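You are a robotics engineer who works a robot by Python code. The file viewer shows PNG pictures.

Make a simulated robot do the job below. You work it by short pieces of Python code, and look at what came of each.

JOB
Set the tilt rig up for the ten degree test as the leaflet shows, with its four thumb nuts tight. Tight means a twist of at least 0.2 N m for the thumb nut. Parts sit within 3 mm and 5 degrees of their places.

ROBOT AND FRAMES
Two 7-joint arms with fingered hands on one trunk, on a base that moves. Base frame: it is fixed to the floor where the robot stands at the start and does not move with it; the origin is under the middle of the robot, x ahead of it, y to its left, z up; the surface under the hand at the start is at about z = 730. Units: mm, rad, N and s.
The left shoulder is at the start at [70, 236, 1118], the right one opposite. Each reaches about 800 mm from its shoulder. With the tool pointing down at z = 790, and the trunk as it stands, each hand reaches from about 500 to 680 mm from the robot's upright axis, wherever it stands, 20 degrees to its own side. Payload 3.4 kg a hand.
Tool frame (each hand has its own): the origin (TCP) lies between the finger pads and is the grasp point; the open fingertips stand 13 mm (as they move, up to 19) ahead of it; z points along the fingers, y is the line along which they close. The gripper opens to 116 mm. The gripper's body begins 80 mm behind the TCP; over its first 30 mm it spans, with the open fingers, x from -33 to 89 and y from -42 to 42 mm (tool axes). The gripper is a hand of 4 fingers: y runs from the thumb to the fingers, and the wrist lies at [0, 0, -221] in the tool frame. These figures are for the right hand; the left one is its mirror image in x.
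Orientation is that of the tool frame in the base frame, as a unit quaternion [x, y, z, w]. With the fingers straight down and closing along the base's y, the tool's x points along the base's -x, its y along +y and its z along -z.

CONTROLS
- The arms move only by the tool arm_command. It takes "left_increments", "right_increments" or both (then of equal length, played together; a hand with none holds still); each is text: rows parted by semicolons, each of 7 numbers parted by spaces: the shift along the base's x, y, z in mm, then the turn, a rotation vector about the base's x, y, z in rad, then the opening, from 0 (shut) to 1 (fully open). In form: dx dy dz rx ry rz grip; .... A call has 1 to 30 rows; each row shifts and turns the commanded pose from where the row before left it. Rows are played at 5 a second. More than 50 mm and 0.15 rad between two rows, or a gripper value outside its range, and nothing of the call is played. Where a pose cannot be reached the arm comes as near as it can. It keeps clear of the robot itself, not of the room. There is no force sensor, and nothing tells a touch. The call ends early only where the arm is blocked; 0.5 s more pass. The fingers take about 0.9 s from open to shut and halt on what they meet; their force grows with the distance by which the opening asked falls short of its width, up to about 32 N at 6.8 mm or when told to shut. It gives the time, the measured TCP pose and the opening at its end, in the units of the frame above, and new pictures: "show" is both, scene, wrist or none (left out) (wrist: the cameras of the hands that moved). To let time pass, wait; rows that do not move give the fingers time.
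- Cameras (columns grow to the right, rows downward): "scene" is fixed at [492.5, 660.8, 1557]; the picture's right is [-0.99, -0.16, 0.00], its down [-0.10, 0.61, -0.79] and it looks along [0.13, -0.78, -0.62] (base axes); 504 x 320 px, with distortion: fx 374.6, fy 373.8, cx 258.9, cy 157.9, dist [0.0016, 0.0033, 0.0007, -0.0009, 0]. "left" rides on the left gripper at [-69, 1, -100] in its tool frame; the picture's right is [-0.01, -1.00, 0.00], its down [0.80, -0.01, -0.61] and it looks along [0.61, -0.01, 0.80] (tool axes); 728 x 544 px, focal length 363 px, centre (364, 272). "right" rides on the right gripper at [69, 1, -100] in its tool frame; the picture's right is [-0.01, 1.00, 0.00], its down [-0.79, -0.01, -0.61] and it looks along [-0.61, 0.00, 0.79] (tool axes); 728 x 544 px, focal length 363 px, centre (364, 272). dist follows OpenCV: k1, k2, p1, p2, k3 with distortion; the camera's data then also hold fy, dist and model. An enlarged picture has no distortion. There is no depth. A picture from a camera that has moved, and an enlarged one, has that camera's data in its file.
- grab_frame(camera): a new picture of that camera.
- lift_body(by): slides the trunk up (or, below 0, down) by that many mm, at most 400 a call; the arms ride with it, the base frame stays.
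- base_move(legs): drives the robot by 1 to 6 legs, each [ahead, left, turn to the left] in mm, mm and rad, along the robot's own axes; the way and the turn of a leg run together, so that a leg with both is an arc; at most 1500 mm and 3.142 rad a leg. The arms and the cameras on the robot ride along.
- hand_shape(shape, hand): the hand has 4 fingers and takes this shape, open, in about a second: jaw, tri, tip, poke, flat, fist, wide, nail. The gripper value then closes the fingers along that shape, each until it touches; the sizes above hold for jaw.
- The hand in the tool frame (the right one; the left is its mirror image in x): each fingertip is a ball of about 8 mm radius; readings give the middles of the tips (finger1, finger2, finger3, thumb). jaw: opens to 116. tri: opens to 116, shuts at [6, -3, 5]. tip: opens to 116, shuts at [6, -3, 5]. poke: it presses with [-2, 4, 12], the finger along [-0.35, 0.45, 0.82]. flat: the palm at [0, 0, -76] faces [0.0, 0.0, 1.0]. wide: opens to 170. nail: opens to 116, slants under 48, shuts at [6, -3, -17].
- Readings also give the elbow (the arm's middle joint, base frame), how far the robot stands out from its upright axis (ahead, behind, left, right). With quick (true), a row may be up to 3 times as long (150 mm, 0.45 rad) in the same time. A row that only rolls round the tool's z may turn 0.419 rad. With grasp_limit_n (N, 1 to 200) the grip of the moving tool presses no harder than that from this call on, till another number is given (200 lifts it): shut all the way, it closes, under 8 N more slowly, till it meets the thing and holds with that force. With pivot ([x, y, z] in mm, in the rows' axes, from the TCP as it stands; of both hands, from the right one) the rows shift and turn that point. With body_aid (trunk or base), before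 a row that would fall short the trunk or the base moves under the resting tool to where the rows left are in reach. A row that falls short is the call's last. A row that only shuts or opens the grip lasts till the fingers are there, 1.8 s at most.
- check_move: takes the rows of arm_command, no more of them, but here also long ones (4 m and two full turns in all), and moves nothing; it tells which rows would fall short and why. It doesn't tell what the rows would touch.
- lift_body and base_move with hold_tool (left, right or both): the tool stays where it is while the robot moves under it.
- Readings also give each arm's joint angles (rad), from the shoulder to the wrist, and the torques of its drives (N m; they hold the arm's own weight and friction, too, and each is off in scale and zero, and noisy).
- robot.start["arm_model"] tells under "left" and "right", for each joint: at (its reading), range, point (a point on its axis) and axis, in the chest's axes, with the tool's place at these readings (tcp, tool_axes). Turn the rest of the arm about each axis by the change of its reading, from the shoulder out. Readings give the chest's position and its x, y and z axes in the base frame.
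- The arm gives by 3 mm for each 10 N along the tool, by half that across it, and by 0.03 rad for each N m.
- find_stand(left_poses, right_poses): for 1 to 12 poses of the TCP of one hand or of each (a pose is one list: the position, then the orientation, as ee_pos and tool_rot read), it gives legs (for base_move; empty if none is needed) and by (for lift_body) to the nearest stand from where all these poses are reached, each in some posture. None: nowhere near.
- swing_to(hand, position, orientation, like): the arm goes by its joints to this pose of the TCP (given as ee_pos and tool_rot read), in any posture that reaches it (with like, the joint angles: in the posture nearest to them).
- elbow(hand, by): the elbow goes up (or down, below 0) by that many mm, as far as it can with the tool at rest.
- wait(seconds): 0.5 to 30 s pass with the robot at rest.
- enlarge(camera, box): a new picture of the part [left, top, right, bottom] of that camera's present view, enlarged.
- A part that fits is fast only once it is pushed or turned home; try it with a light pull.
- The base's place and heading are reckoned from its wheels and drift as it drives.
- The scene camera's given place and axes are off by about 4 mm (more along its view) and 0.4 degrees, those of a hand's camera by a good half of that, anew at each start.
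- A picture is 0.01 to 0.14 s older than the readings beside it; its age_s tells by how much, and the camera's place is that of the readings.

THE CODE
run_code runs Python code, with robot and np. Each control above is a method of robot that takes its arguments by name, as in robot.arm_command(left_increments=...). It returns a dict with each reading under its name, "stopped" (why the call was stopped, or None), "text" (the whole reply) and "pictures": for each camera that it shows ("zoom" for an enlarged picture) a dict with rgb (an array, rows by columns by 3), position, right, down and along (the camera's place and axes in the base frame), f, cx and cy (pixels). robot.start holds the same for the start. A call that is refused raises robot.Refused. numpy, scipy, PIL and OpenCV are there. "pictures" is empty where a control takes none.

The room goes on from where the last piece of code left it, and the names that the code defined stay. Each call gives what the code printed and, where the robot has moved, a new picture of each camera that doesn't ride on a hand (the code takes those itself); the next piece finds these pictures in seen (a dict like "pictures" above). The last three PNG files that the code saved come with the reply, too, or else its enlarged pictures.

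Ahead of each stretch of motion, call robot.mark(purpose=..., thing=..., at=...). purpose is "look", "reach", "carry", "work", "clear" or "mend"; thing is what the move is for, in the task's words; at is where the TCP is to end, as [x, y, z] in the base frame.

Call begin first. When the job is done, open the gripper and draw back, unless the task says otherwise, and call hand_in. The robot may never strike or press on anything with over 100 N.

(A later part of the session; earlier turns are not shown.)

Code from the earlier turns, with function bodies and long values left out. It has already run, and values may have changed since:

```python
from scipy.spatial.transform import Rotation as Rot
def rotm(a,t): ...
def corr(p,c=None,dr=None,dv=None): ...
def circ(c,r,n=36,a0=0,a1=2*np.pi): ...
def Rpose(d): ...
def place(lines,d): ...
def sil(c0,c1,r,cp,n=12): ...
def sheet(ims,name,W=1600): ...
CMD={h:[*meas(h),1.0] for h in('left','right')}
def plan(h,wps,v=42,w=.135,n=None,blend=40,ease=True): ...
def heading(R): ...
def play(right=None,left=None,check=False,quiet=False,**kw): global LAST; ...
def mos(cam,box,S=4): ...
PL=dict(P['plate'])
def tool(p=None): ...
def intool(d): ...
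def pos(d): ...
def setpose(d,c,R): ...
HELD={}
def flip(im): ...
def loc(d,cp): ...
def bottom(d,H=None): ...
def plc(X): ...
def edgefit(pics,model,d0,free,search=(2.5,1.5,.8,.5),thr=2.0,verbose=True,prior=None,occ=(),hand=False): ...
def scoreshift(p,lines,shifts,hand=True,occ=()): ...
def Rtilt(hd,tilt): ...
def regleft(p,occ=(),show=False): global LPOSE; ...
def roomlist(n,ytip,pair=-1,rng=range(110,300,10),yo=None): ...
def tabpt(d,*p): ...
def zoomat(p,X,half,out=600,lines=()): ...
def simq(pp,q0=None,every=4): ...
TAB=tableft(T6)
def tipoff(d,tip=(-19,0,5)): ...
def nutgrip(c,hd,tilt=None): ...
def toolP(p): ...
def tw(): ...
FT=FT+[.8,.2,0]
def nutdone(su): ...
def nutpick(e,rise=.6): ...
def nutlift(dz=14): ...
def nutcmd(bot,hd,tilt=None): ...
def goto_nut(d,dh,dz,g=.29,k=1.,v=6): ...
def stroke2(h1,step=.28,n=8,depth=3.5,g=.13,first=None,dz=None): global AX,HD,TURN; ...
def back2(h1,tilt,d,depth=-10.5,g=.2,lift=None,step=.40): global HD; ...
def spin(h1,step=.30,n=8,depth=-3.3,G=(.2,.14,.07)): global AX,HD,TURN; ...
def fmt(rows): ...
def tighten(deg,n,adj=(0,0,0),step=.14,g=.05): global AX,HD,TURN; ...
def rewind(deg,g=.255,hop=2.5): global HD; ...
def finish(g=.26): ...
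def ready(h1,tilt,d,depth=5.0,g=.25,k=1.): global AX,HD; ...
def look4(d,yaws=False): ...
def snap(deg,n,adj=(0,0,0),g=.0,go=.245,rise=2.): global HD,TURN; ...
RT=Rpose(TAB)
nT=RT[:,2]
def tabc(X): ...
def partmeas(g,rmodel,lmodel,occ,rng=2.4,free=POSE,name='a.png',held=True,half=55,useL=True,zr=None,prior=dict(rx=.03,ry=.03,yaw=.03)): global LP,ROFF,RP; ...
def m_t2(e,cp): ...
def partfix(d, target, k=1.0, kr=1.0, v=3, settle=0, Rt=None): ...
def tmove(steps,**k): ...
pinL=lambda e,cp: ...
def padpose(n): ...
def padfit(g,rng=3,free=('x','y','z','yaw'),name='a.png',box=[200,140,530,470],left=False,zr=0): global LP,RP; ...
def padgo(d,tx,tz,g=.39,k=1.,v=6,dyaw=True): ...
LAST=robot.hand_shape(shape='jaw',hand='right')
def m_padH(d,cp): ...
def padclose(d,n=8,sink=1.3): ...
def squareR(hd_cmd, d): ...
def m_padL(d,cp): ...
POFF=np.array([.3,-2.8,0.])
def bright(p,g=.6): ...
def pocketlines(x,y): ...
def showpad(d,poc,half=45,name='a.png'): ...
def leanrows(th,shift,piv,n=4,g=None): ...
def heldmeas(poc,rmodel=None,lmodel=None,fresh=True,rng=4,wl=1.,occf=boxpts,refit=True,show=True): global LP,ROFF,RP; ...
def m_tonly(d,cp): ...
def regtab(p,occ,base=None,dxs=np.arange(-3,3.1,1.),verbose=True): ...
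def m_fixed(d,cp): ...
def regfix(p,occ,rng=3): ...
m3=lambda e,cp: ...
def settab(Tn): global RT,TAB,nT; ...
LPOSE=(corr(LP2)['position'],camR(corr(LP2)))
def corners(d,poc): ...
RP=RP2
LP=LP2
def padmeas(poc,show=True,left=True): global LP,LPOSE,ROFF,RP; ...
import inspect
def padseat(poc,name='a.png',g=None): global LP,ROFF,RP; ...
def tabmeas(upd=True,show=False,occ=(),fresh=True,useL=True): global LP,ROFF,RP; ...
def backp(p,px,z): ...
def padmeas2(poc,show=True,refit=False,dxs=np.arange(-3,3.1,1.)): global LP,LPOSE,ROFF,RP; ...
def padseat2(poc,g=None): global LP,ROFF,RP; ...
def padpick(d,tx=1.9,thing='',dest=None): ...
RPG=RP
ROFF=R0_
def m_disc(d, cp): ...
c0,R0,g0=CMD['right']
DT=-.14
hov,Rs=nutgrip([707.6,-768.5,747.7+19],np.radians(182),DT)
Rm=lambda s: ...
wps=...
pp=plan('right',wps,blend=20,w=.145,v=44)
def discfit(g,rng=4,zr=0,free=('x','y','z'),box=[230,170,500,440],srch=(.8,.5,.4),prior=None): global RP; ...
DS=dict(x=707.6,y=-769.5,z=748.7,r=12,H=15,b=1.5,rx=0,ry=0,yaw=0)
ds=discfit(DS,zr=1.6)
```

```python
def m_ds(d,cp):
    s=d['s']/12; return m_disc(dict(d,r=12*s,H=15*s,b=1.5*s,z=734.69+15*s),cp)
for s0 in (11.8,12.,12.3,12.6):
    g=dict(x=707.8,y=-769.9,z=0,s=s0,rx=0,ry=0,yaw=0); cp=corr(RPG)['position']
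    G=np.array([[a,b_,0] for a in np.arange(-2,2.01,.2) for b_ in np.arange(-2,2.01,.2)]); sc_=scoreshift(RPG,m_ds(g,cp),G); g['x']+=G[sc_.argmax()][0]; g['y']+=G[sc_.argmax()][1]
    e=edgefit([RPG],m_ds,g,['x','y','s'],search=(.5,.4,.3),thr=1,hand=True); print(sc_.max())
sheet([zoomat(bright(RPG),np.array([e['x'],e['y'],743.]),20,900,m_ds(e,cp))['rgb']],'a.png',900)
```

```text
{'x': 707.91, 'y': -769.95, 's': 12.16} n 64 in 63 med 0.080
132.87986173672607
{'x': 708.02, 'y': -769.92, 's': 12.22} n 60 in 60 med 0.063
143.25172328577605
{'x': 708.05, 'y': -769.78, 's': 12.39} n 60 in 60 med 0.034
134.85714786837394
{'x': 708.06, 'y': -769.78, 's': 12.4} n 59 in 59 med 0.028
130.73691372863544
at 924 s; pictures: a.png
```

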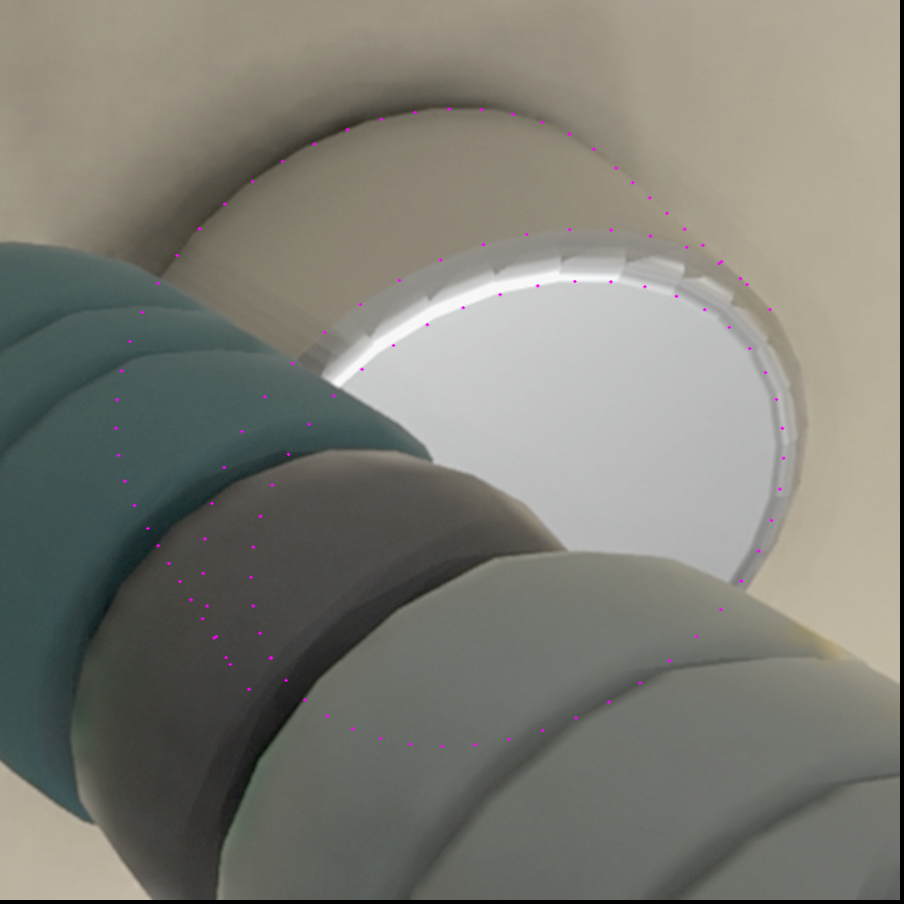

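```python
sc_=12.22/12; cp=corr(RP)['position']; DS=dict(ds,r=12*sc_,H=15*sc_,b=1.5*sc_); ds=setpose(DS,cp+(pos(ds)-cp)*sc_,np.eye(3)); print(tipoff(ds,FT))
def discgo(d,depth,g=None,k=.9,rows=3):
    c0,R0,g0=CMD['right']; e=tipoff(d,FT)-[0,0,depth]; g=g0 if g is None else g
    fr=[(.6,.35),(1,.75),(1,1)] if rows==3 else [(.8,.6),(1,1)]
    return play([[c0+[e[0]*a*k,e[1]*a*k,e[2]*b_],R0,g] for a,b_ in fr])
robot.mark(purpose='reach',thing='steel disc',at=list(CMD['right'][0]+tipoff(ds,FT)-[0,0,6]))
discgo(ds,2.5)
ds=discfit(ds,rng=2.5,zr=1.6)
```

```text
[ -1.67   0.07 -17.9 ]
r t 924.7 pos [ 690.3 -770.8  754.2] err [ 0.38 -1.49  0.27] rot err [-2.21  2.15 -8.68] hd 181.5 gap 36.9 q [ 1.38  1.8  -1.89  1.42  1.73 -1.22 -1.33] chest [ 104.2 -444.  1116.4] 
{'x': 707.72, 'y': -768.67, 'z': 750.64} n 112 in 110 med 0.032
top in tool - FT [ 0.42  0.23 -3.16] world off [0.03 0.25 3.18] [[19.0, 26.9, 4.7], [-19.2, 26.7, 5.3], [-19.0, -27.0, 5.0], [19.1, -26.7, 4.4]]
at 925 s; pictures: scene, a.png
```

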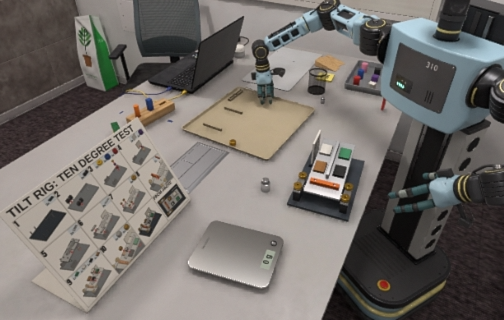

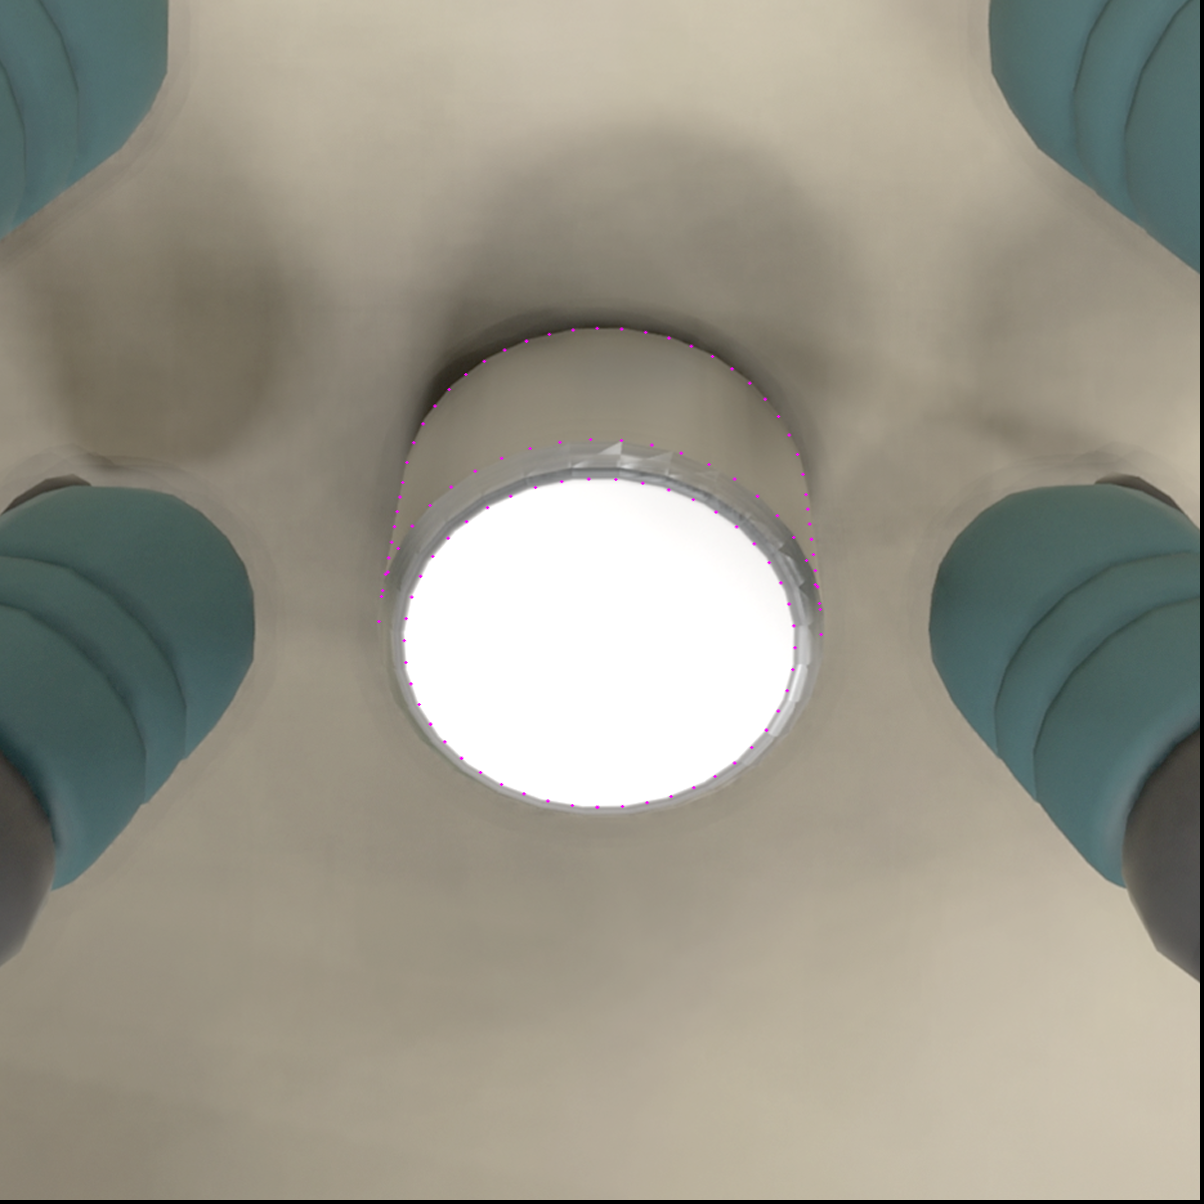

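```python
c0,R0,g0=CMD['right']; e=tipoff(ds,FT)-[0,0,6.3]+[.25,0,0]
play([[c0+e*.7,R0,.28],[c0+e,R0,.22],[c0+e+[0,0,-.1],R0,.14],[c0+e+[0,0,-.15],R0,.06]],grasp_limit_n=8)
ds=discfit(ds,rng=2,zr=1.6)
```

```text
r t 935.5 pos [ 691.  -769.3  752.2] err [ 0.8  -0.24  1.54] rot err [-2.21  2.15 -8.68] hd 181.5 gap 20.4 q [ 1.38  1.78 -1.9   1.41  1.74 -1.21 -1.34] chest [ 104.1 -444.  1116.4] 
{'x': 706.13, 'y': -768.98, 'z': 749.64} n 66 in 65 med 0.024
top in tool - FT [ 2.02  0.45 -6.03] world off [-1.18  0.44  6.25] [[19.4, 8.8, 0.8], [-19.3, 18.8, 4.1], [-19.6, -17.3, 3.9], [19.1, -12.3, 1.8]]
at 940 s; pictures: scene, a.png
```

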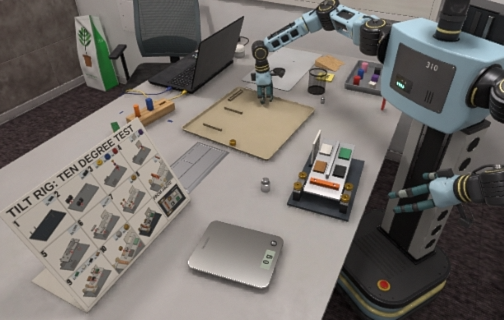

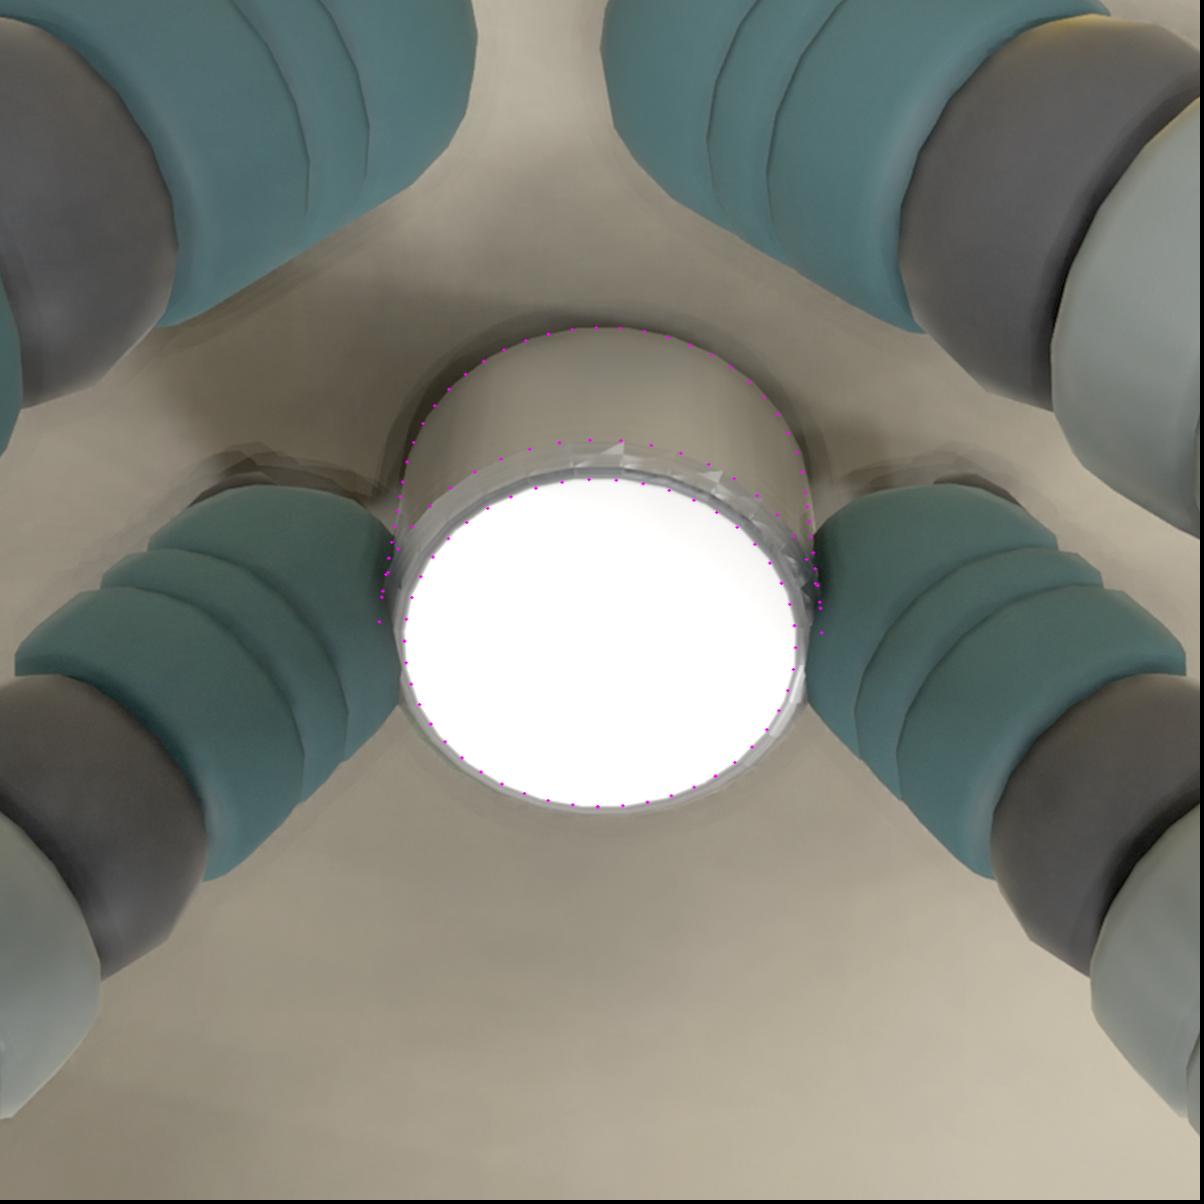

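```python
c0,R0,g0=CMD['right']; t0=intool(ds)
robot.mark(purpose='carry',thing='steel disc',at=list(tabpt(TAB,-15,-48,26)))
play([[c0+[0,0,z],R0,g0] for z in (3,9,16)])
p_,R_=tool(); ds=discfit(setpose(ds,p_+R_@t0,np.eye(3)),rng=2,zr=1.6,free=('x','y','z','rx','ry'))
```

```text
r t 943.9 pos [ 691.9 -768.3  765.6] err [ 1.7   0.76 -1.06] rot err [-2.21  2.15 -8.68] hd 181.5 gap 20.4 q [ 1.45  1.81 -1.91  1.43  1.7  -1.27 -1.33] chest [ 104.1 -444.  1116.8] 
{'x': 707.31, 'y': -768.79, 'z': 764.62, 'rx': 0.0046, 'ry': 0.0024} n 65 in 65 med 0.022
top in tool - FT [ 2.1   0.34 -6.06] world off [-1.22  0.32  6.29] [[19.4, 8.8, 0.8], [-19.3, 18.8, 4.1], [-19.6, -17.3, 3.9], [19.1, -12.3, 1.8]]
at 949 s; pictures: scene, a.png
```

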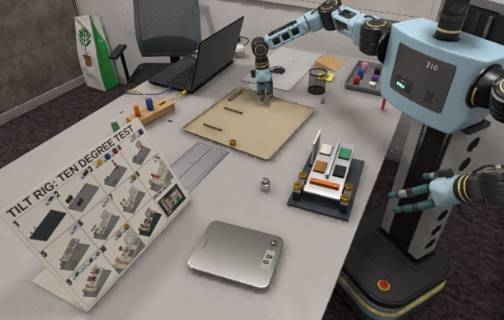

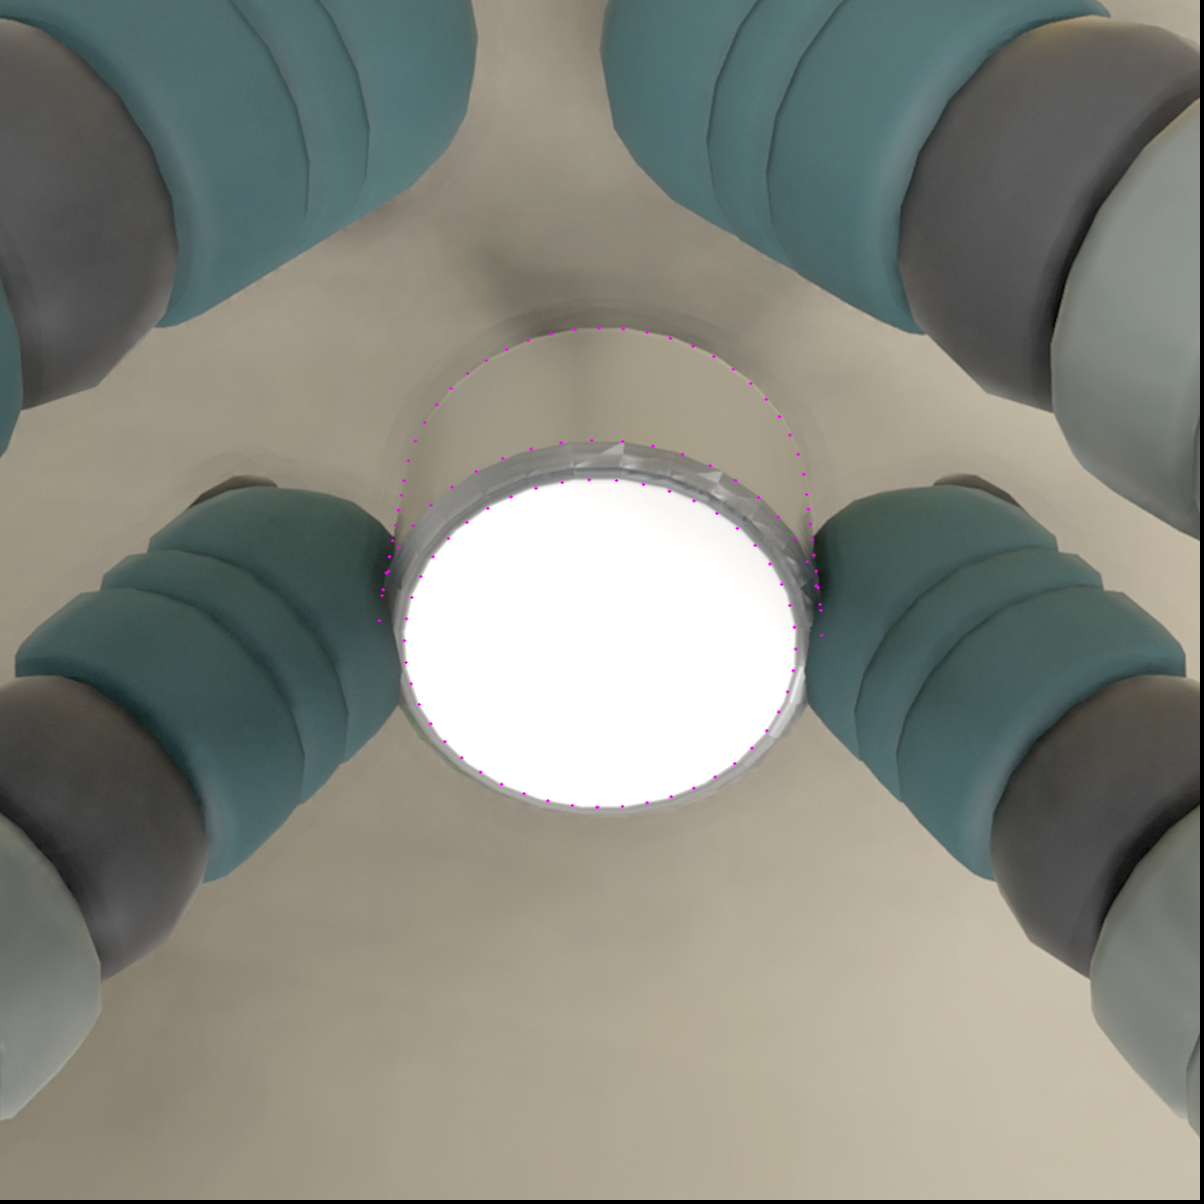

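```python
p_,R_=tool(); HELD.update(d=ds,t=intool(ds),Rc=R_.T@Rpose(ds))
QT=RT@rotm([0,0,1],-TAB['yaw'])
R1=QT@Rtilt(TAB['yaw']-np.pi/2,DT); c0,R0,g0=CMD['right']
c1=tabpt(TAB,-14.2,-30.6,9.1+ds['H']+4.5)+POFF-R1@HELD['t']
Rm=lambda s:Rot.from_rotvec(Rot.from_matrix(R1@R0.T).as_rotvec()*s).as_matrix()@R0
wps=[(c0+[-6,14,45],Rm(.02),g0),(np.array([560,-420,878.]),Rm(.55),g0),(np.array([455,-300,880.]),Rm(.85),g0),(c1+nT*44,Rm(1),g0),(c1+nT*14,R1,g0),(c1,R1,g0)]
pp=plan('right',wps,blend=22,v=36,w=.145); ok=play(pp,check=True); simq(pp,every=4)
for p_,R_,g_ in pp: print(plc(p_).round(0),'%.0f'%heading(R_),end=' ')
print(tabc(c1))
```

```text
22 rows: every row is in reach
right 
0 [ 688. -764.  782.] hd 182 [ 1.46  1.84 -1.86  1.47  1.68 -1.32 -1.31] 0.000
4 [ 647. -656.  831.] hd 179 [ 1.49  1.86 -1.71  1.89  1.6  -1.48 -0.86] 0.000
8 [ 600. -528.  857.] hd 177 [ 1.52  1.62 -1.66  2.1   1.62 -1.56 -0.34] 0.000
12 [ 545. -403.  878.] hd 174 [ 1.56  1.19 -1.62  2.1   1.69 -1.6   0.13] 0.000
16 [ 453. -300.  879.] hd 170 [ 1.55  0.73 -1.62  2.01  1.73 -1.57  0.56] 0.000
20 [ 365. -254.  840.] hd 168 [ 1.48  0.42 -1.68  1.93  1.67 -1.48  0.82] 0.000
21 [ 365. -256.  829.] hd 168 [ 1.47  0.42 -1.7   1.93  1.64 -1.46  0.82] 0.000
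[515. 373.  39.] 182 [502. 365.  66.] 182 [474. 348.  76.] 181 [445. 330.  83.] 180 [416. 312.  89.] 179 [387. 294.  95.] 179 [358. 276. 102.] 178 [329. 258. 108.] 177 [301. 240. 114.] 177 [272. 222. 121.] 176 [243. 204. 127.] 175 [214. 186. 133.] 174 [189. 162. 136.] 174 [168. 134. 136.] 173 [147. 107. 137.] 172 [126.  79. 137.] 171 [107.  50. 137.] 170 [ 95.  18. 135.] 169 [ 84. -15. 132.] 168 [ 76. -44. 120.] 168 [ 79. -45.  98.] 168 [ 81. -45.  86.] 168 [-10.91 -44.74  29.76]
at 952 s; pictures: scene
```

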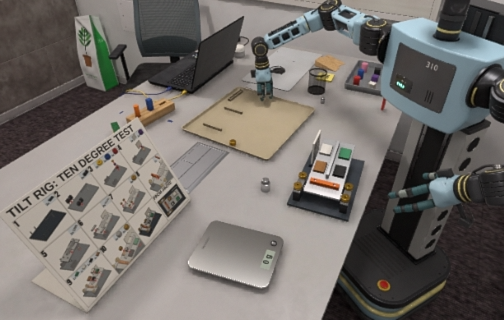

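```python
robot.mark(purpose='carry',thing='steel disc',at=list(c1)); play(pp)
def m_discL(d,cp):
    c=loc(d,cp); a=np.arctan2(c[1],c[0]); hw=np.arccos(min(.99,d['r']/max(1e-3,np.hypot(c[0],c[1]))))
    return place([circ([0,0,-d['H']],d['r'],40,a-hw*.97,a+hw*.97),circ([0,0,0],d['r']-d['b'],48)]+sil([0,0,-d['b']],[0,0,-d['H']+.5],d['r'],c,16),d)
def cylpts(d,m=2): return np.vstack([place([circ([0,0,z],d['r']+m,16)],d)[0] for z in (m,-d['H']-m)])
def discmeas(held=True,g=None,free=('x','y','z','rx','ry')):
    global RP,LP,ROFF
    RP=mos('right',[0,60,728,544],3); LP=mos('left',[250,60,500,230],6); RP.pop('dv',None); p_,R_=toolP(RP)
    if held:
        dr=setpose(HELD['d'],p_+R_@HELD['t'],R_@HELD['Rc'])
    else: dr=setpose(g,pos(g)-ROFF,Rpose(g))
    cp=corr(RP)['position']; G=np.array([[a,b_,c_] for a in np.arange(-1.5,1.51,.3) for b_ in np.arange(-1.5,1.51,.3) for c_ in (0,)])*(1 if held else 2)
    dr=setpose(dr,pos(dr)+G[scoreshift(RP,m_disc(dr,cp),G).argmax()],Rpose(dr))
    dr=edgefit([RP],m_disc,dr,list(free),thr=1,search=(.7,.5,.4),hand=True,verbose=True,prior=dict(x=1,y=1,z=.6,rx=.03,ry=.03)); t=R_.T@(pos(dr)-p_); Rr=R_.T@Rpose(dr)
    if held: HELD.update(t=t,Rc=Rr)
    dv=regtab(RP,[cylpts(setpose(dr,pos(dr)+ROFF,Rpose(dr)))],verbose=False); ROFF=dv[:3].copy(); p_,R_=toolP(RP); d=setpose(dr,p_+R_@t,R_@Rr)
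    regleft(LP,occ=[cylpts(d)]); zn=RT.T@Rpose(d)[:,2]
    print('bottom',tabc(bottom(d)),'lean',zn[:2]*1e3,'in tool - FT',t-FT,'cam off',ROFF)
    cr=corr(RP)['position']; cl=corr(LP)['position']
    sheet([zoomat(bright(RP),pos(d)-[0,0,8],36,900,m_disc(d,cr)+m_tonly(PL,cr))['rgb'],flip(zoomat(bright(LP),pos(d)-[0,0,10],36,1000,m_discL(d,cl)+m_tonly(PL,cl))['rgb'])],'a.png',1990)
    return d
ROFF=np.array([0,1,1.]); d=discmeas()
```

```text
r t 958.4 pos [ 365.5 -257.1  829.8] err [ 0.99 -0.74  1.21] rot err [-1.    0.31 -5.79] hd 167.4 gap 20.3 q [ 1.49  0.42 -1.72  1.95  1.66 -1.44  0.84] chest [ 106.  -441.  1117.5] 
{'x': 380.15, 'y': -260.11, 'z': 826.85, 'rx': -0.1675, 'ry': -0.0064} n 50 in 40 med 0.075
bottom [-11.75 -28.62  13.55] lean [-3.87  1.83] in tool - FT [ 2.55  0.71 -6.12] cam off [0.9  2.32 0.71]
at 968 s; pictures: scene, a.png
```

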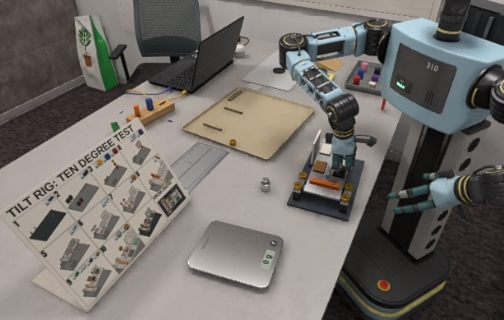

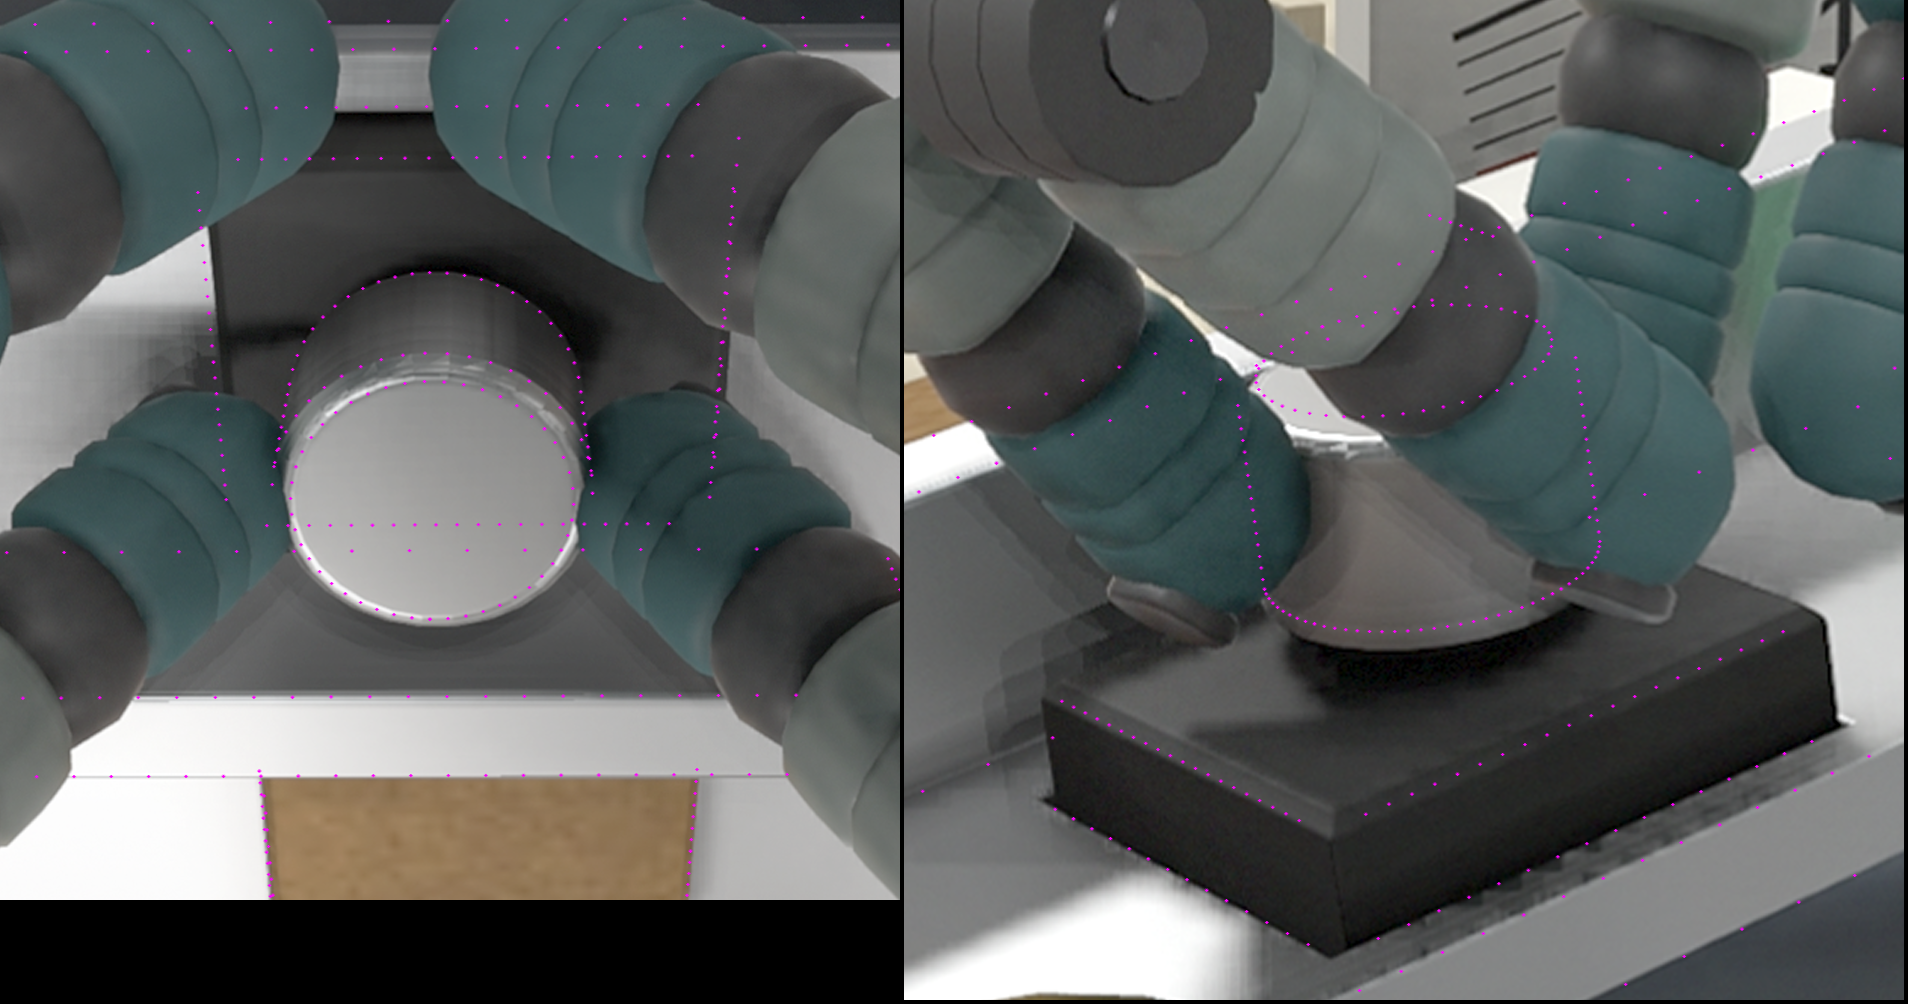

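```python
sc_=12.37/12.22; cam_t=np.array([69,.5,-100.]); HELD['t']=cam_t+(HELD['t']-cam_t)*sc_; HELD['d']=dict(HELD['d'],r=12.37,H=15*12.37/12,b=1.55)
robot.mark(purpose='carry',thing='steel disc',at=list(CMD['right'][0]+RT@[-2.7,-2.9,-3]))
tmove([(-1.4,-1.5,-.4),(-2.5,-2.7,-1.1),(-2.7,-2.9,-1.6)])
d=discmeas()
```

```text
r t 969.4 pos [ 362.8 -253.3  827.2] err [0.69 0.17 0.64] rot err [-2.97  0.51 -5.64] hd 167.4 gap 20.3 q [ 1.48  0.41 -1.72  1.93  1.65 -1.44  0.83] chest [ 106.  -440.9 1117.5] 
{'x': 378.66, 'y': -257.08, 'z': 823.88, 'rx': -0.1801, 'ry': -0.0163} n 49 in 39 med 0.098
bottom [-14.39 -30.52  11.14] lean [ -7.76 -10.81] in tool - FT [ 1.49  0.49 -5.04] cam off [0.14 0.56 1.08]
at 979 s; pictures: scene, a.png
```

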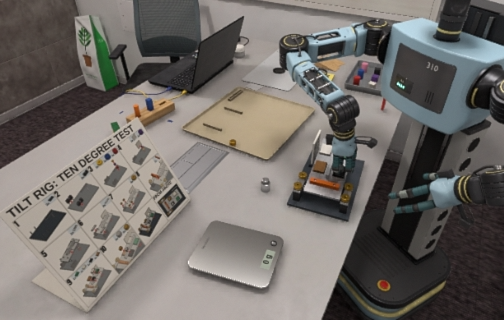

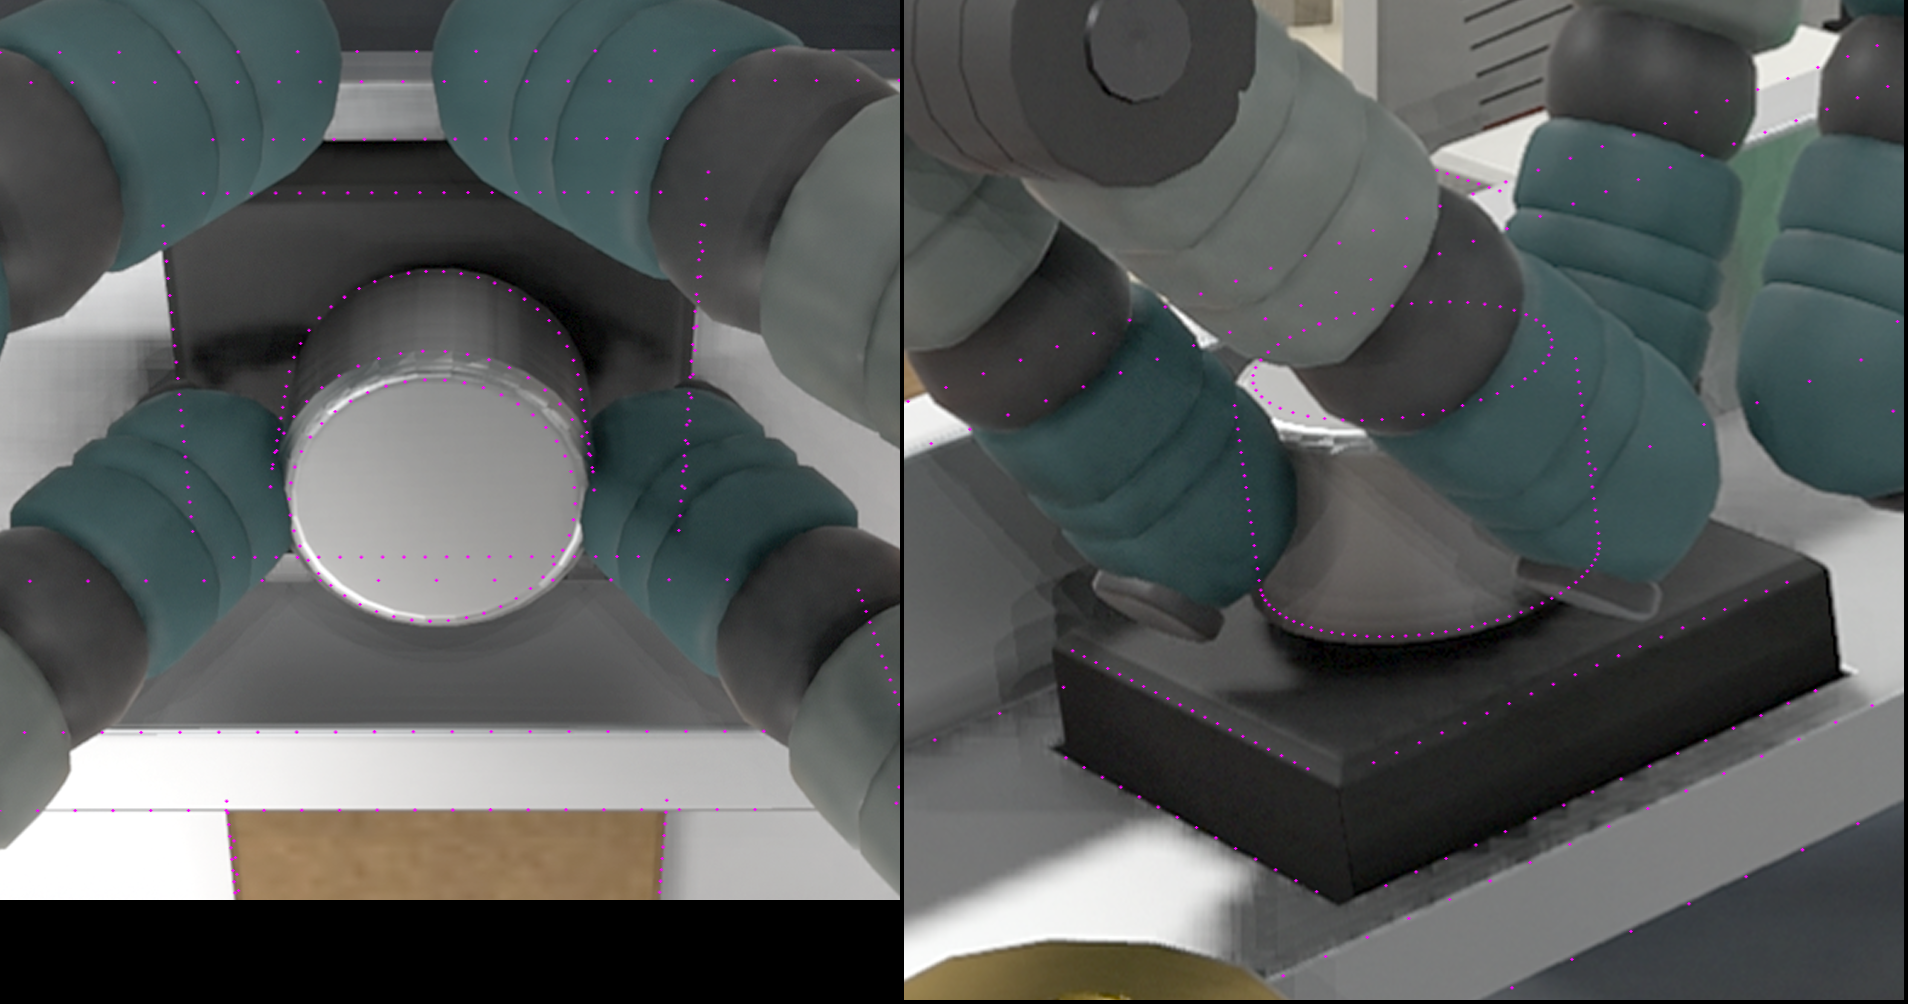

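```python
robot.mark(purpose='carry',thing='steel disc',at=list(CMD['right'][0]+RT@[-.2,-.4,-2.5]))
tmove([(-.2,-.4,-1.4),(-.2,-.4,-2.5)])
d=discmeas()
```

```text
r t 980.0 pos [ 362.5 -253.7  825. ] err [ 0.82 -0.08  0.94] rot err [-1.    0.31 -5.79] hd 167.4 gap 20.3 q [ 1.48  0.41 -1.72  1.93  1.65 -1.44  0.84] chest [ 105.9 -441.1 1117.6] 
{'x': 378.35, 'y': -256.94, 'z': 822.32, 'rx': -0.1758, 'ry': -0.0462} n 51 in 44 med 0.055
bottom [-14.41 -30.18   9.87] lean [ -3.81 -39.67] in tool - FT [ 1.09  0.42 -5.25] cam off [0.36 0.13 1.44]
at 990 s; pictures: scene, a.png
```

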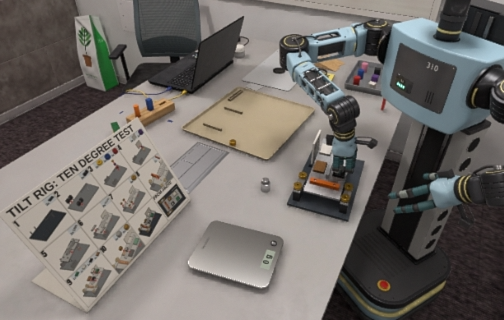

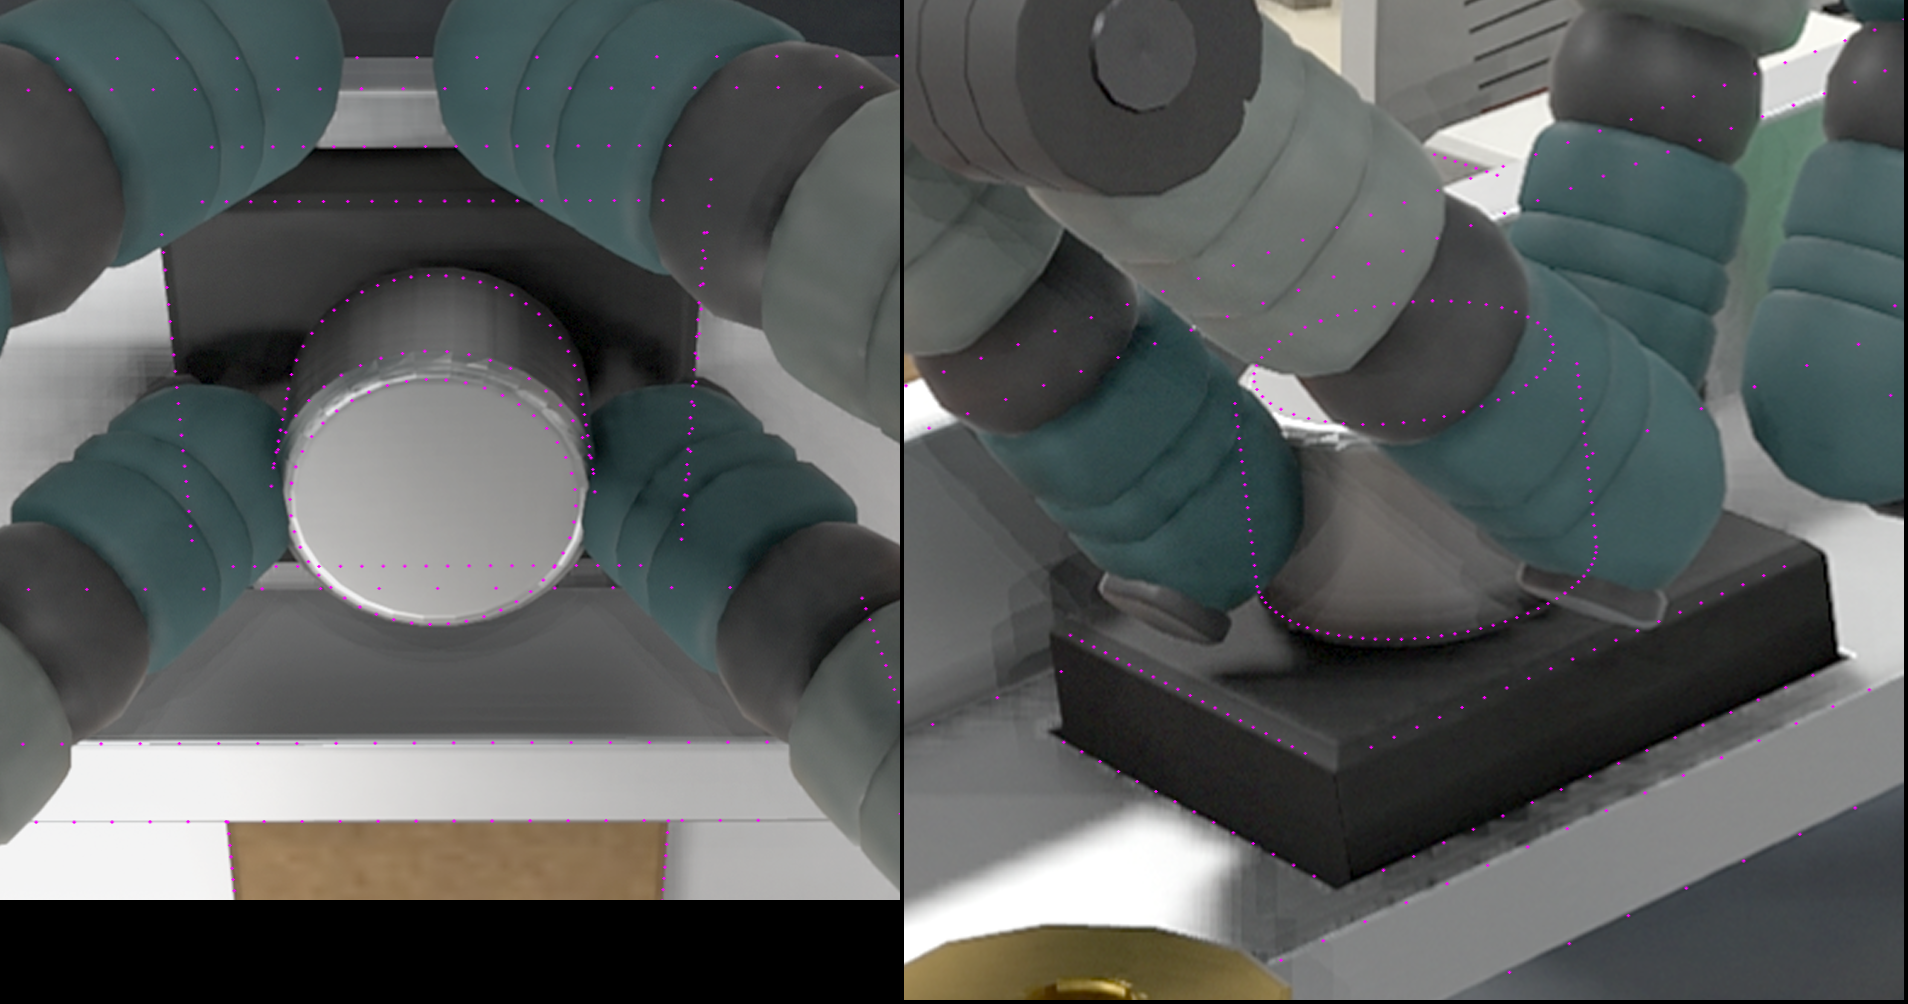

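```python
robot.mark(purpose='clear',thing='steel disc',at=list(CMD['right'][0]+RT@[0,0,3]))
tmove([(0,0,-.3,.16),(0,0,.1,.24),(0,0,1.,.30),(0,0,3,.34)])
g=setpose(HELD['d'],tabpt(TAB,-14.4,-30.2,9.1+HELD['d']['H']),RT)
d=discmeas(False,g,free=('x','y','z'))
```

```text
r t 992.1 pos [ 364.1 -252.4  829. ] err [2.33 0.72 1.98] rot err [-3.18 -1.47 -5.48] hd 167.4 gap 39.7 q [ 1.48  0.41 -1.71  1.93  1.66 -1.44  0.83] chest [ 105.9 -441.  1117.5] 
{'x': 380.06, 'y': -256.03, 'z': 821.66} n 99 in 69 med 0.091
bottom [-14.3  -29.54   7.15] lean [-0.92 -0.47] in tool - FT [0.5  0.13 0.39] cam off [-0.34 -1.35 -0.69]
at 992 s; pictures: scene, a.png
```

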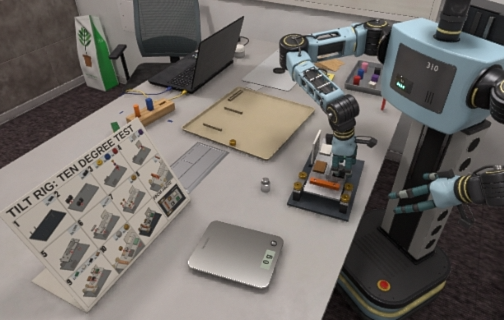

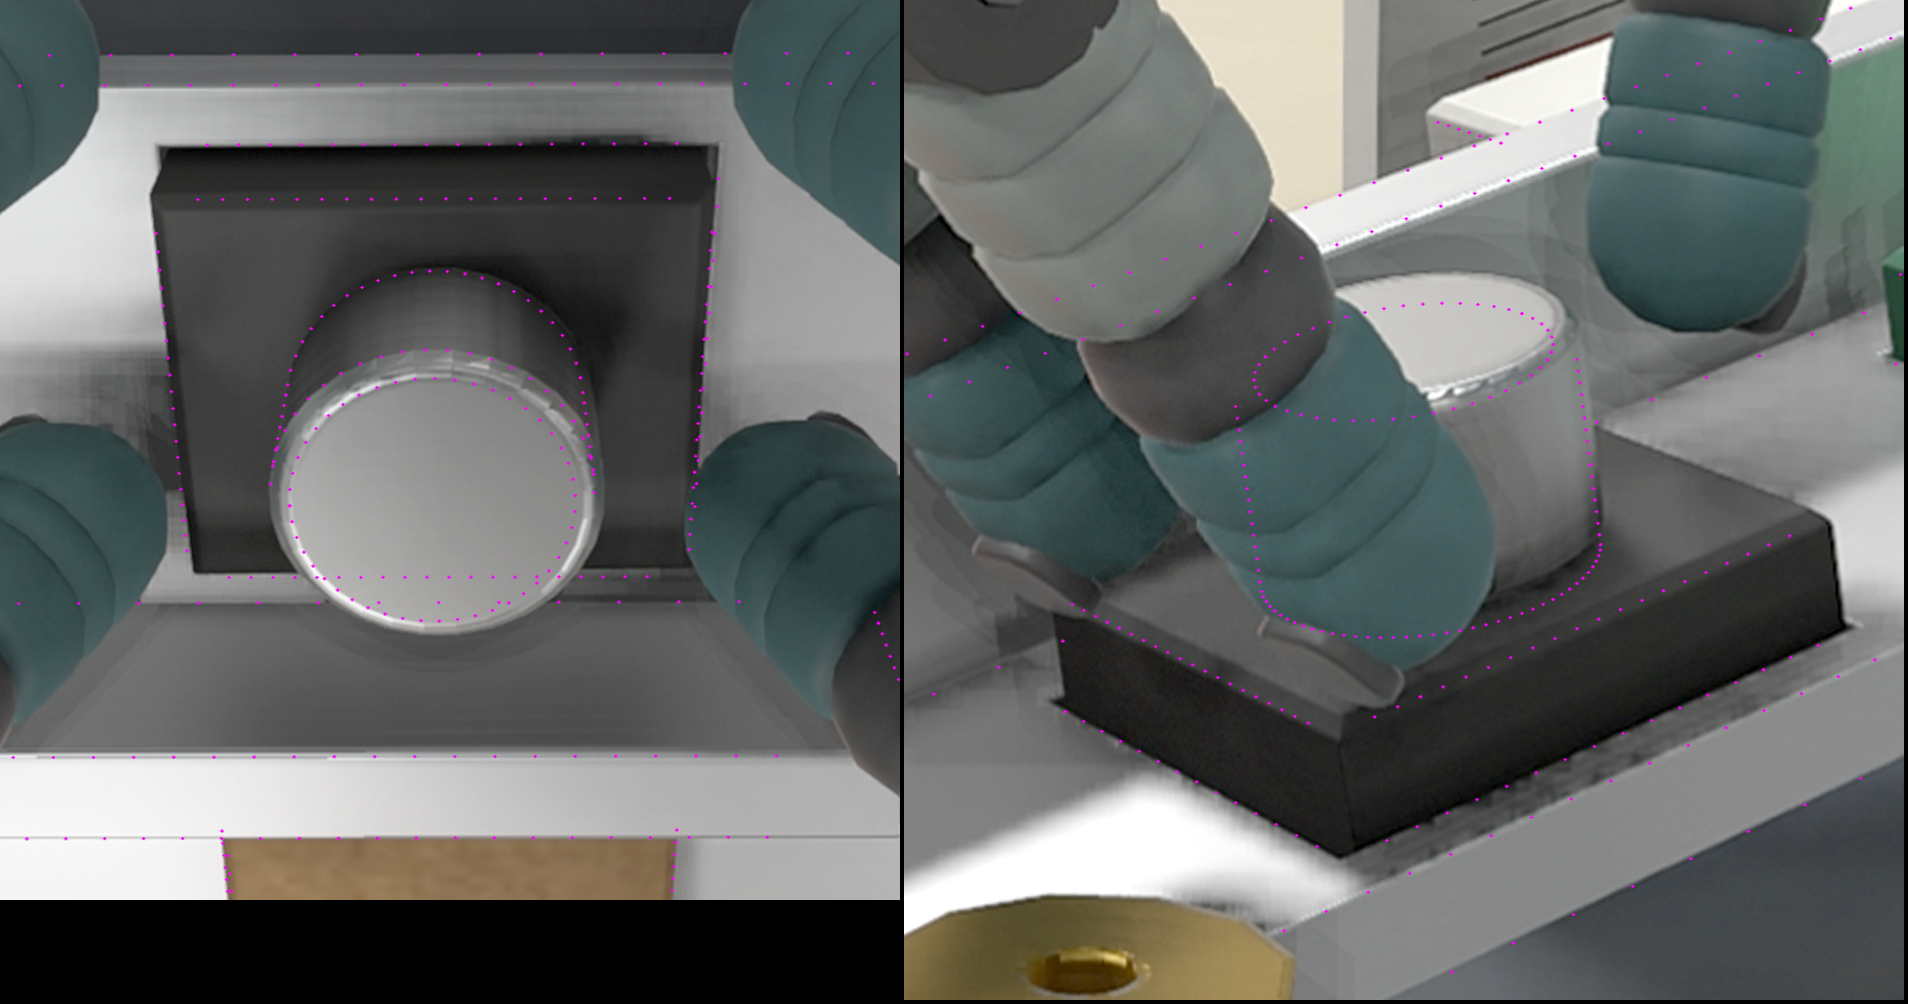

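```python
def m_on(d,cp,left=False):
    e=setpose(dict(r=d['r'],H=d['H'],b=d['b']),tabpt(TAB,d['x'],d['y'],9.0+d['H']),RT)
    return m_discL(e,cp) if np.linalg.norm(cp-LPOSE[0])<3 else m_disc(e,cp)
g=dict(x=-14.3,y=-30.6,z=0,r=12.4,H=15.7,b=1.55)
e=edgefit([RP,LP],m_on,g,['x','y','r','H','b'],thr=1,search=(.7,.5,.4),hand=True)
cr=corr(RP)['position']; cl=corr(LP)['position']; X=tabpt(TAB,e['x'],e['y'],17)
sheet([zoomat(bright(RP),X,36,900,m_on(e,cr))['rgb'],flip(zoomat(bright(LP),X,36,1000,m_on(e,cl))['rgb'])],'a.png',1990)
```

```text
{'x': -14.33, 'y': -31.02, 'r': 12.07, 'H': 16.01, 'b': 0.81} n 168 in 129 med 0.106
at 992 s; pictures: a.png
```

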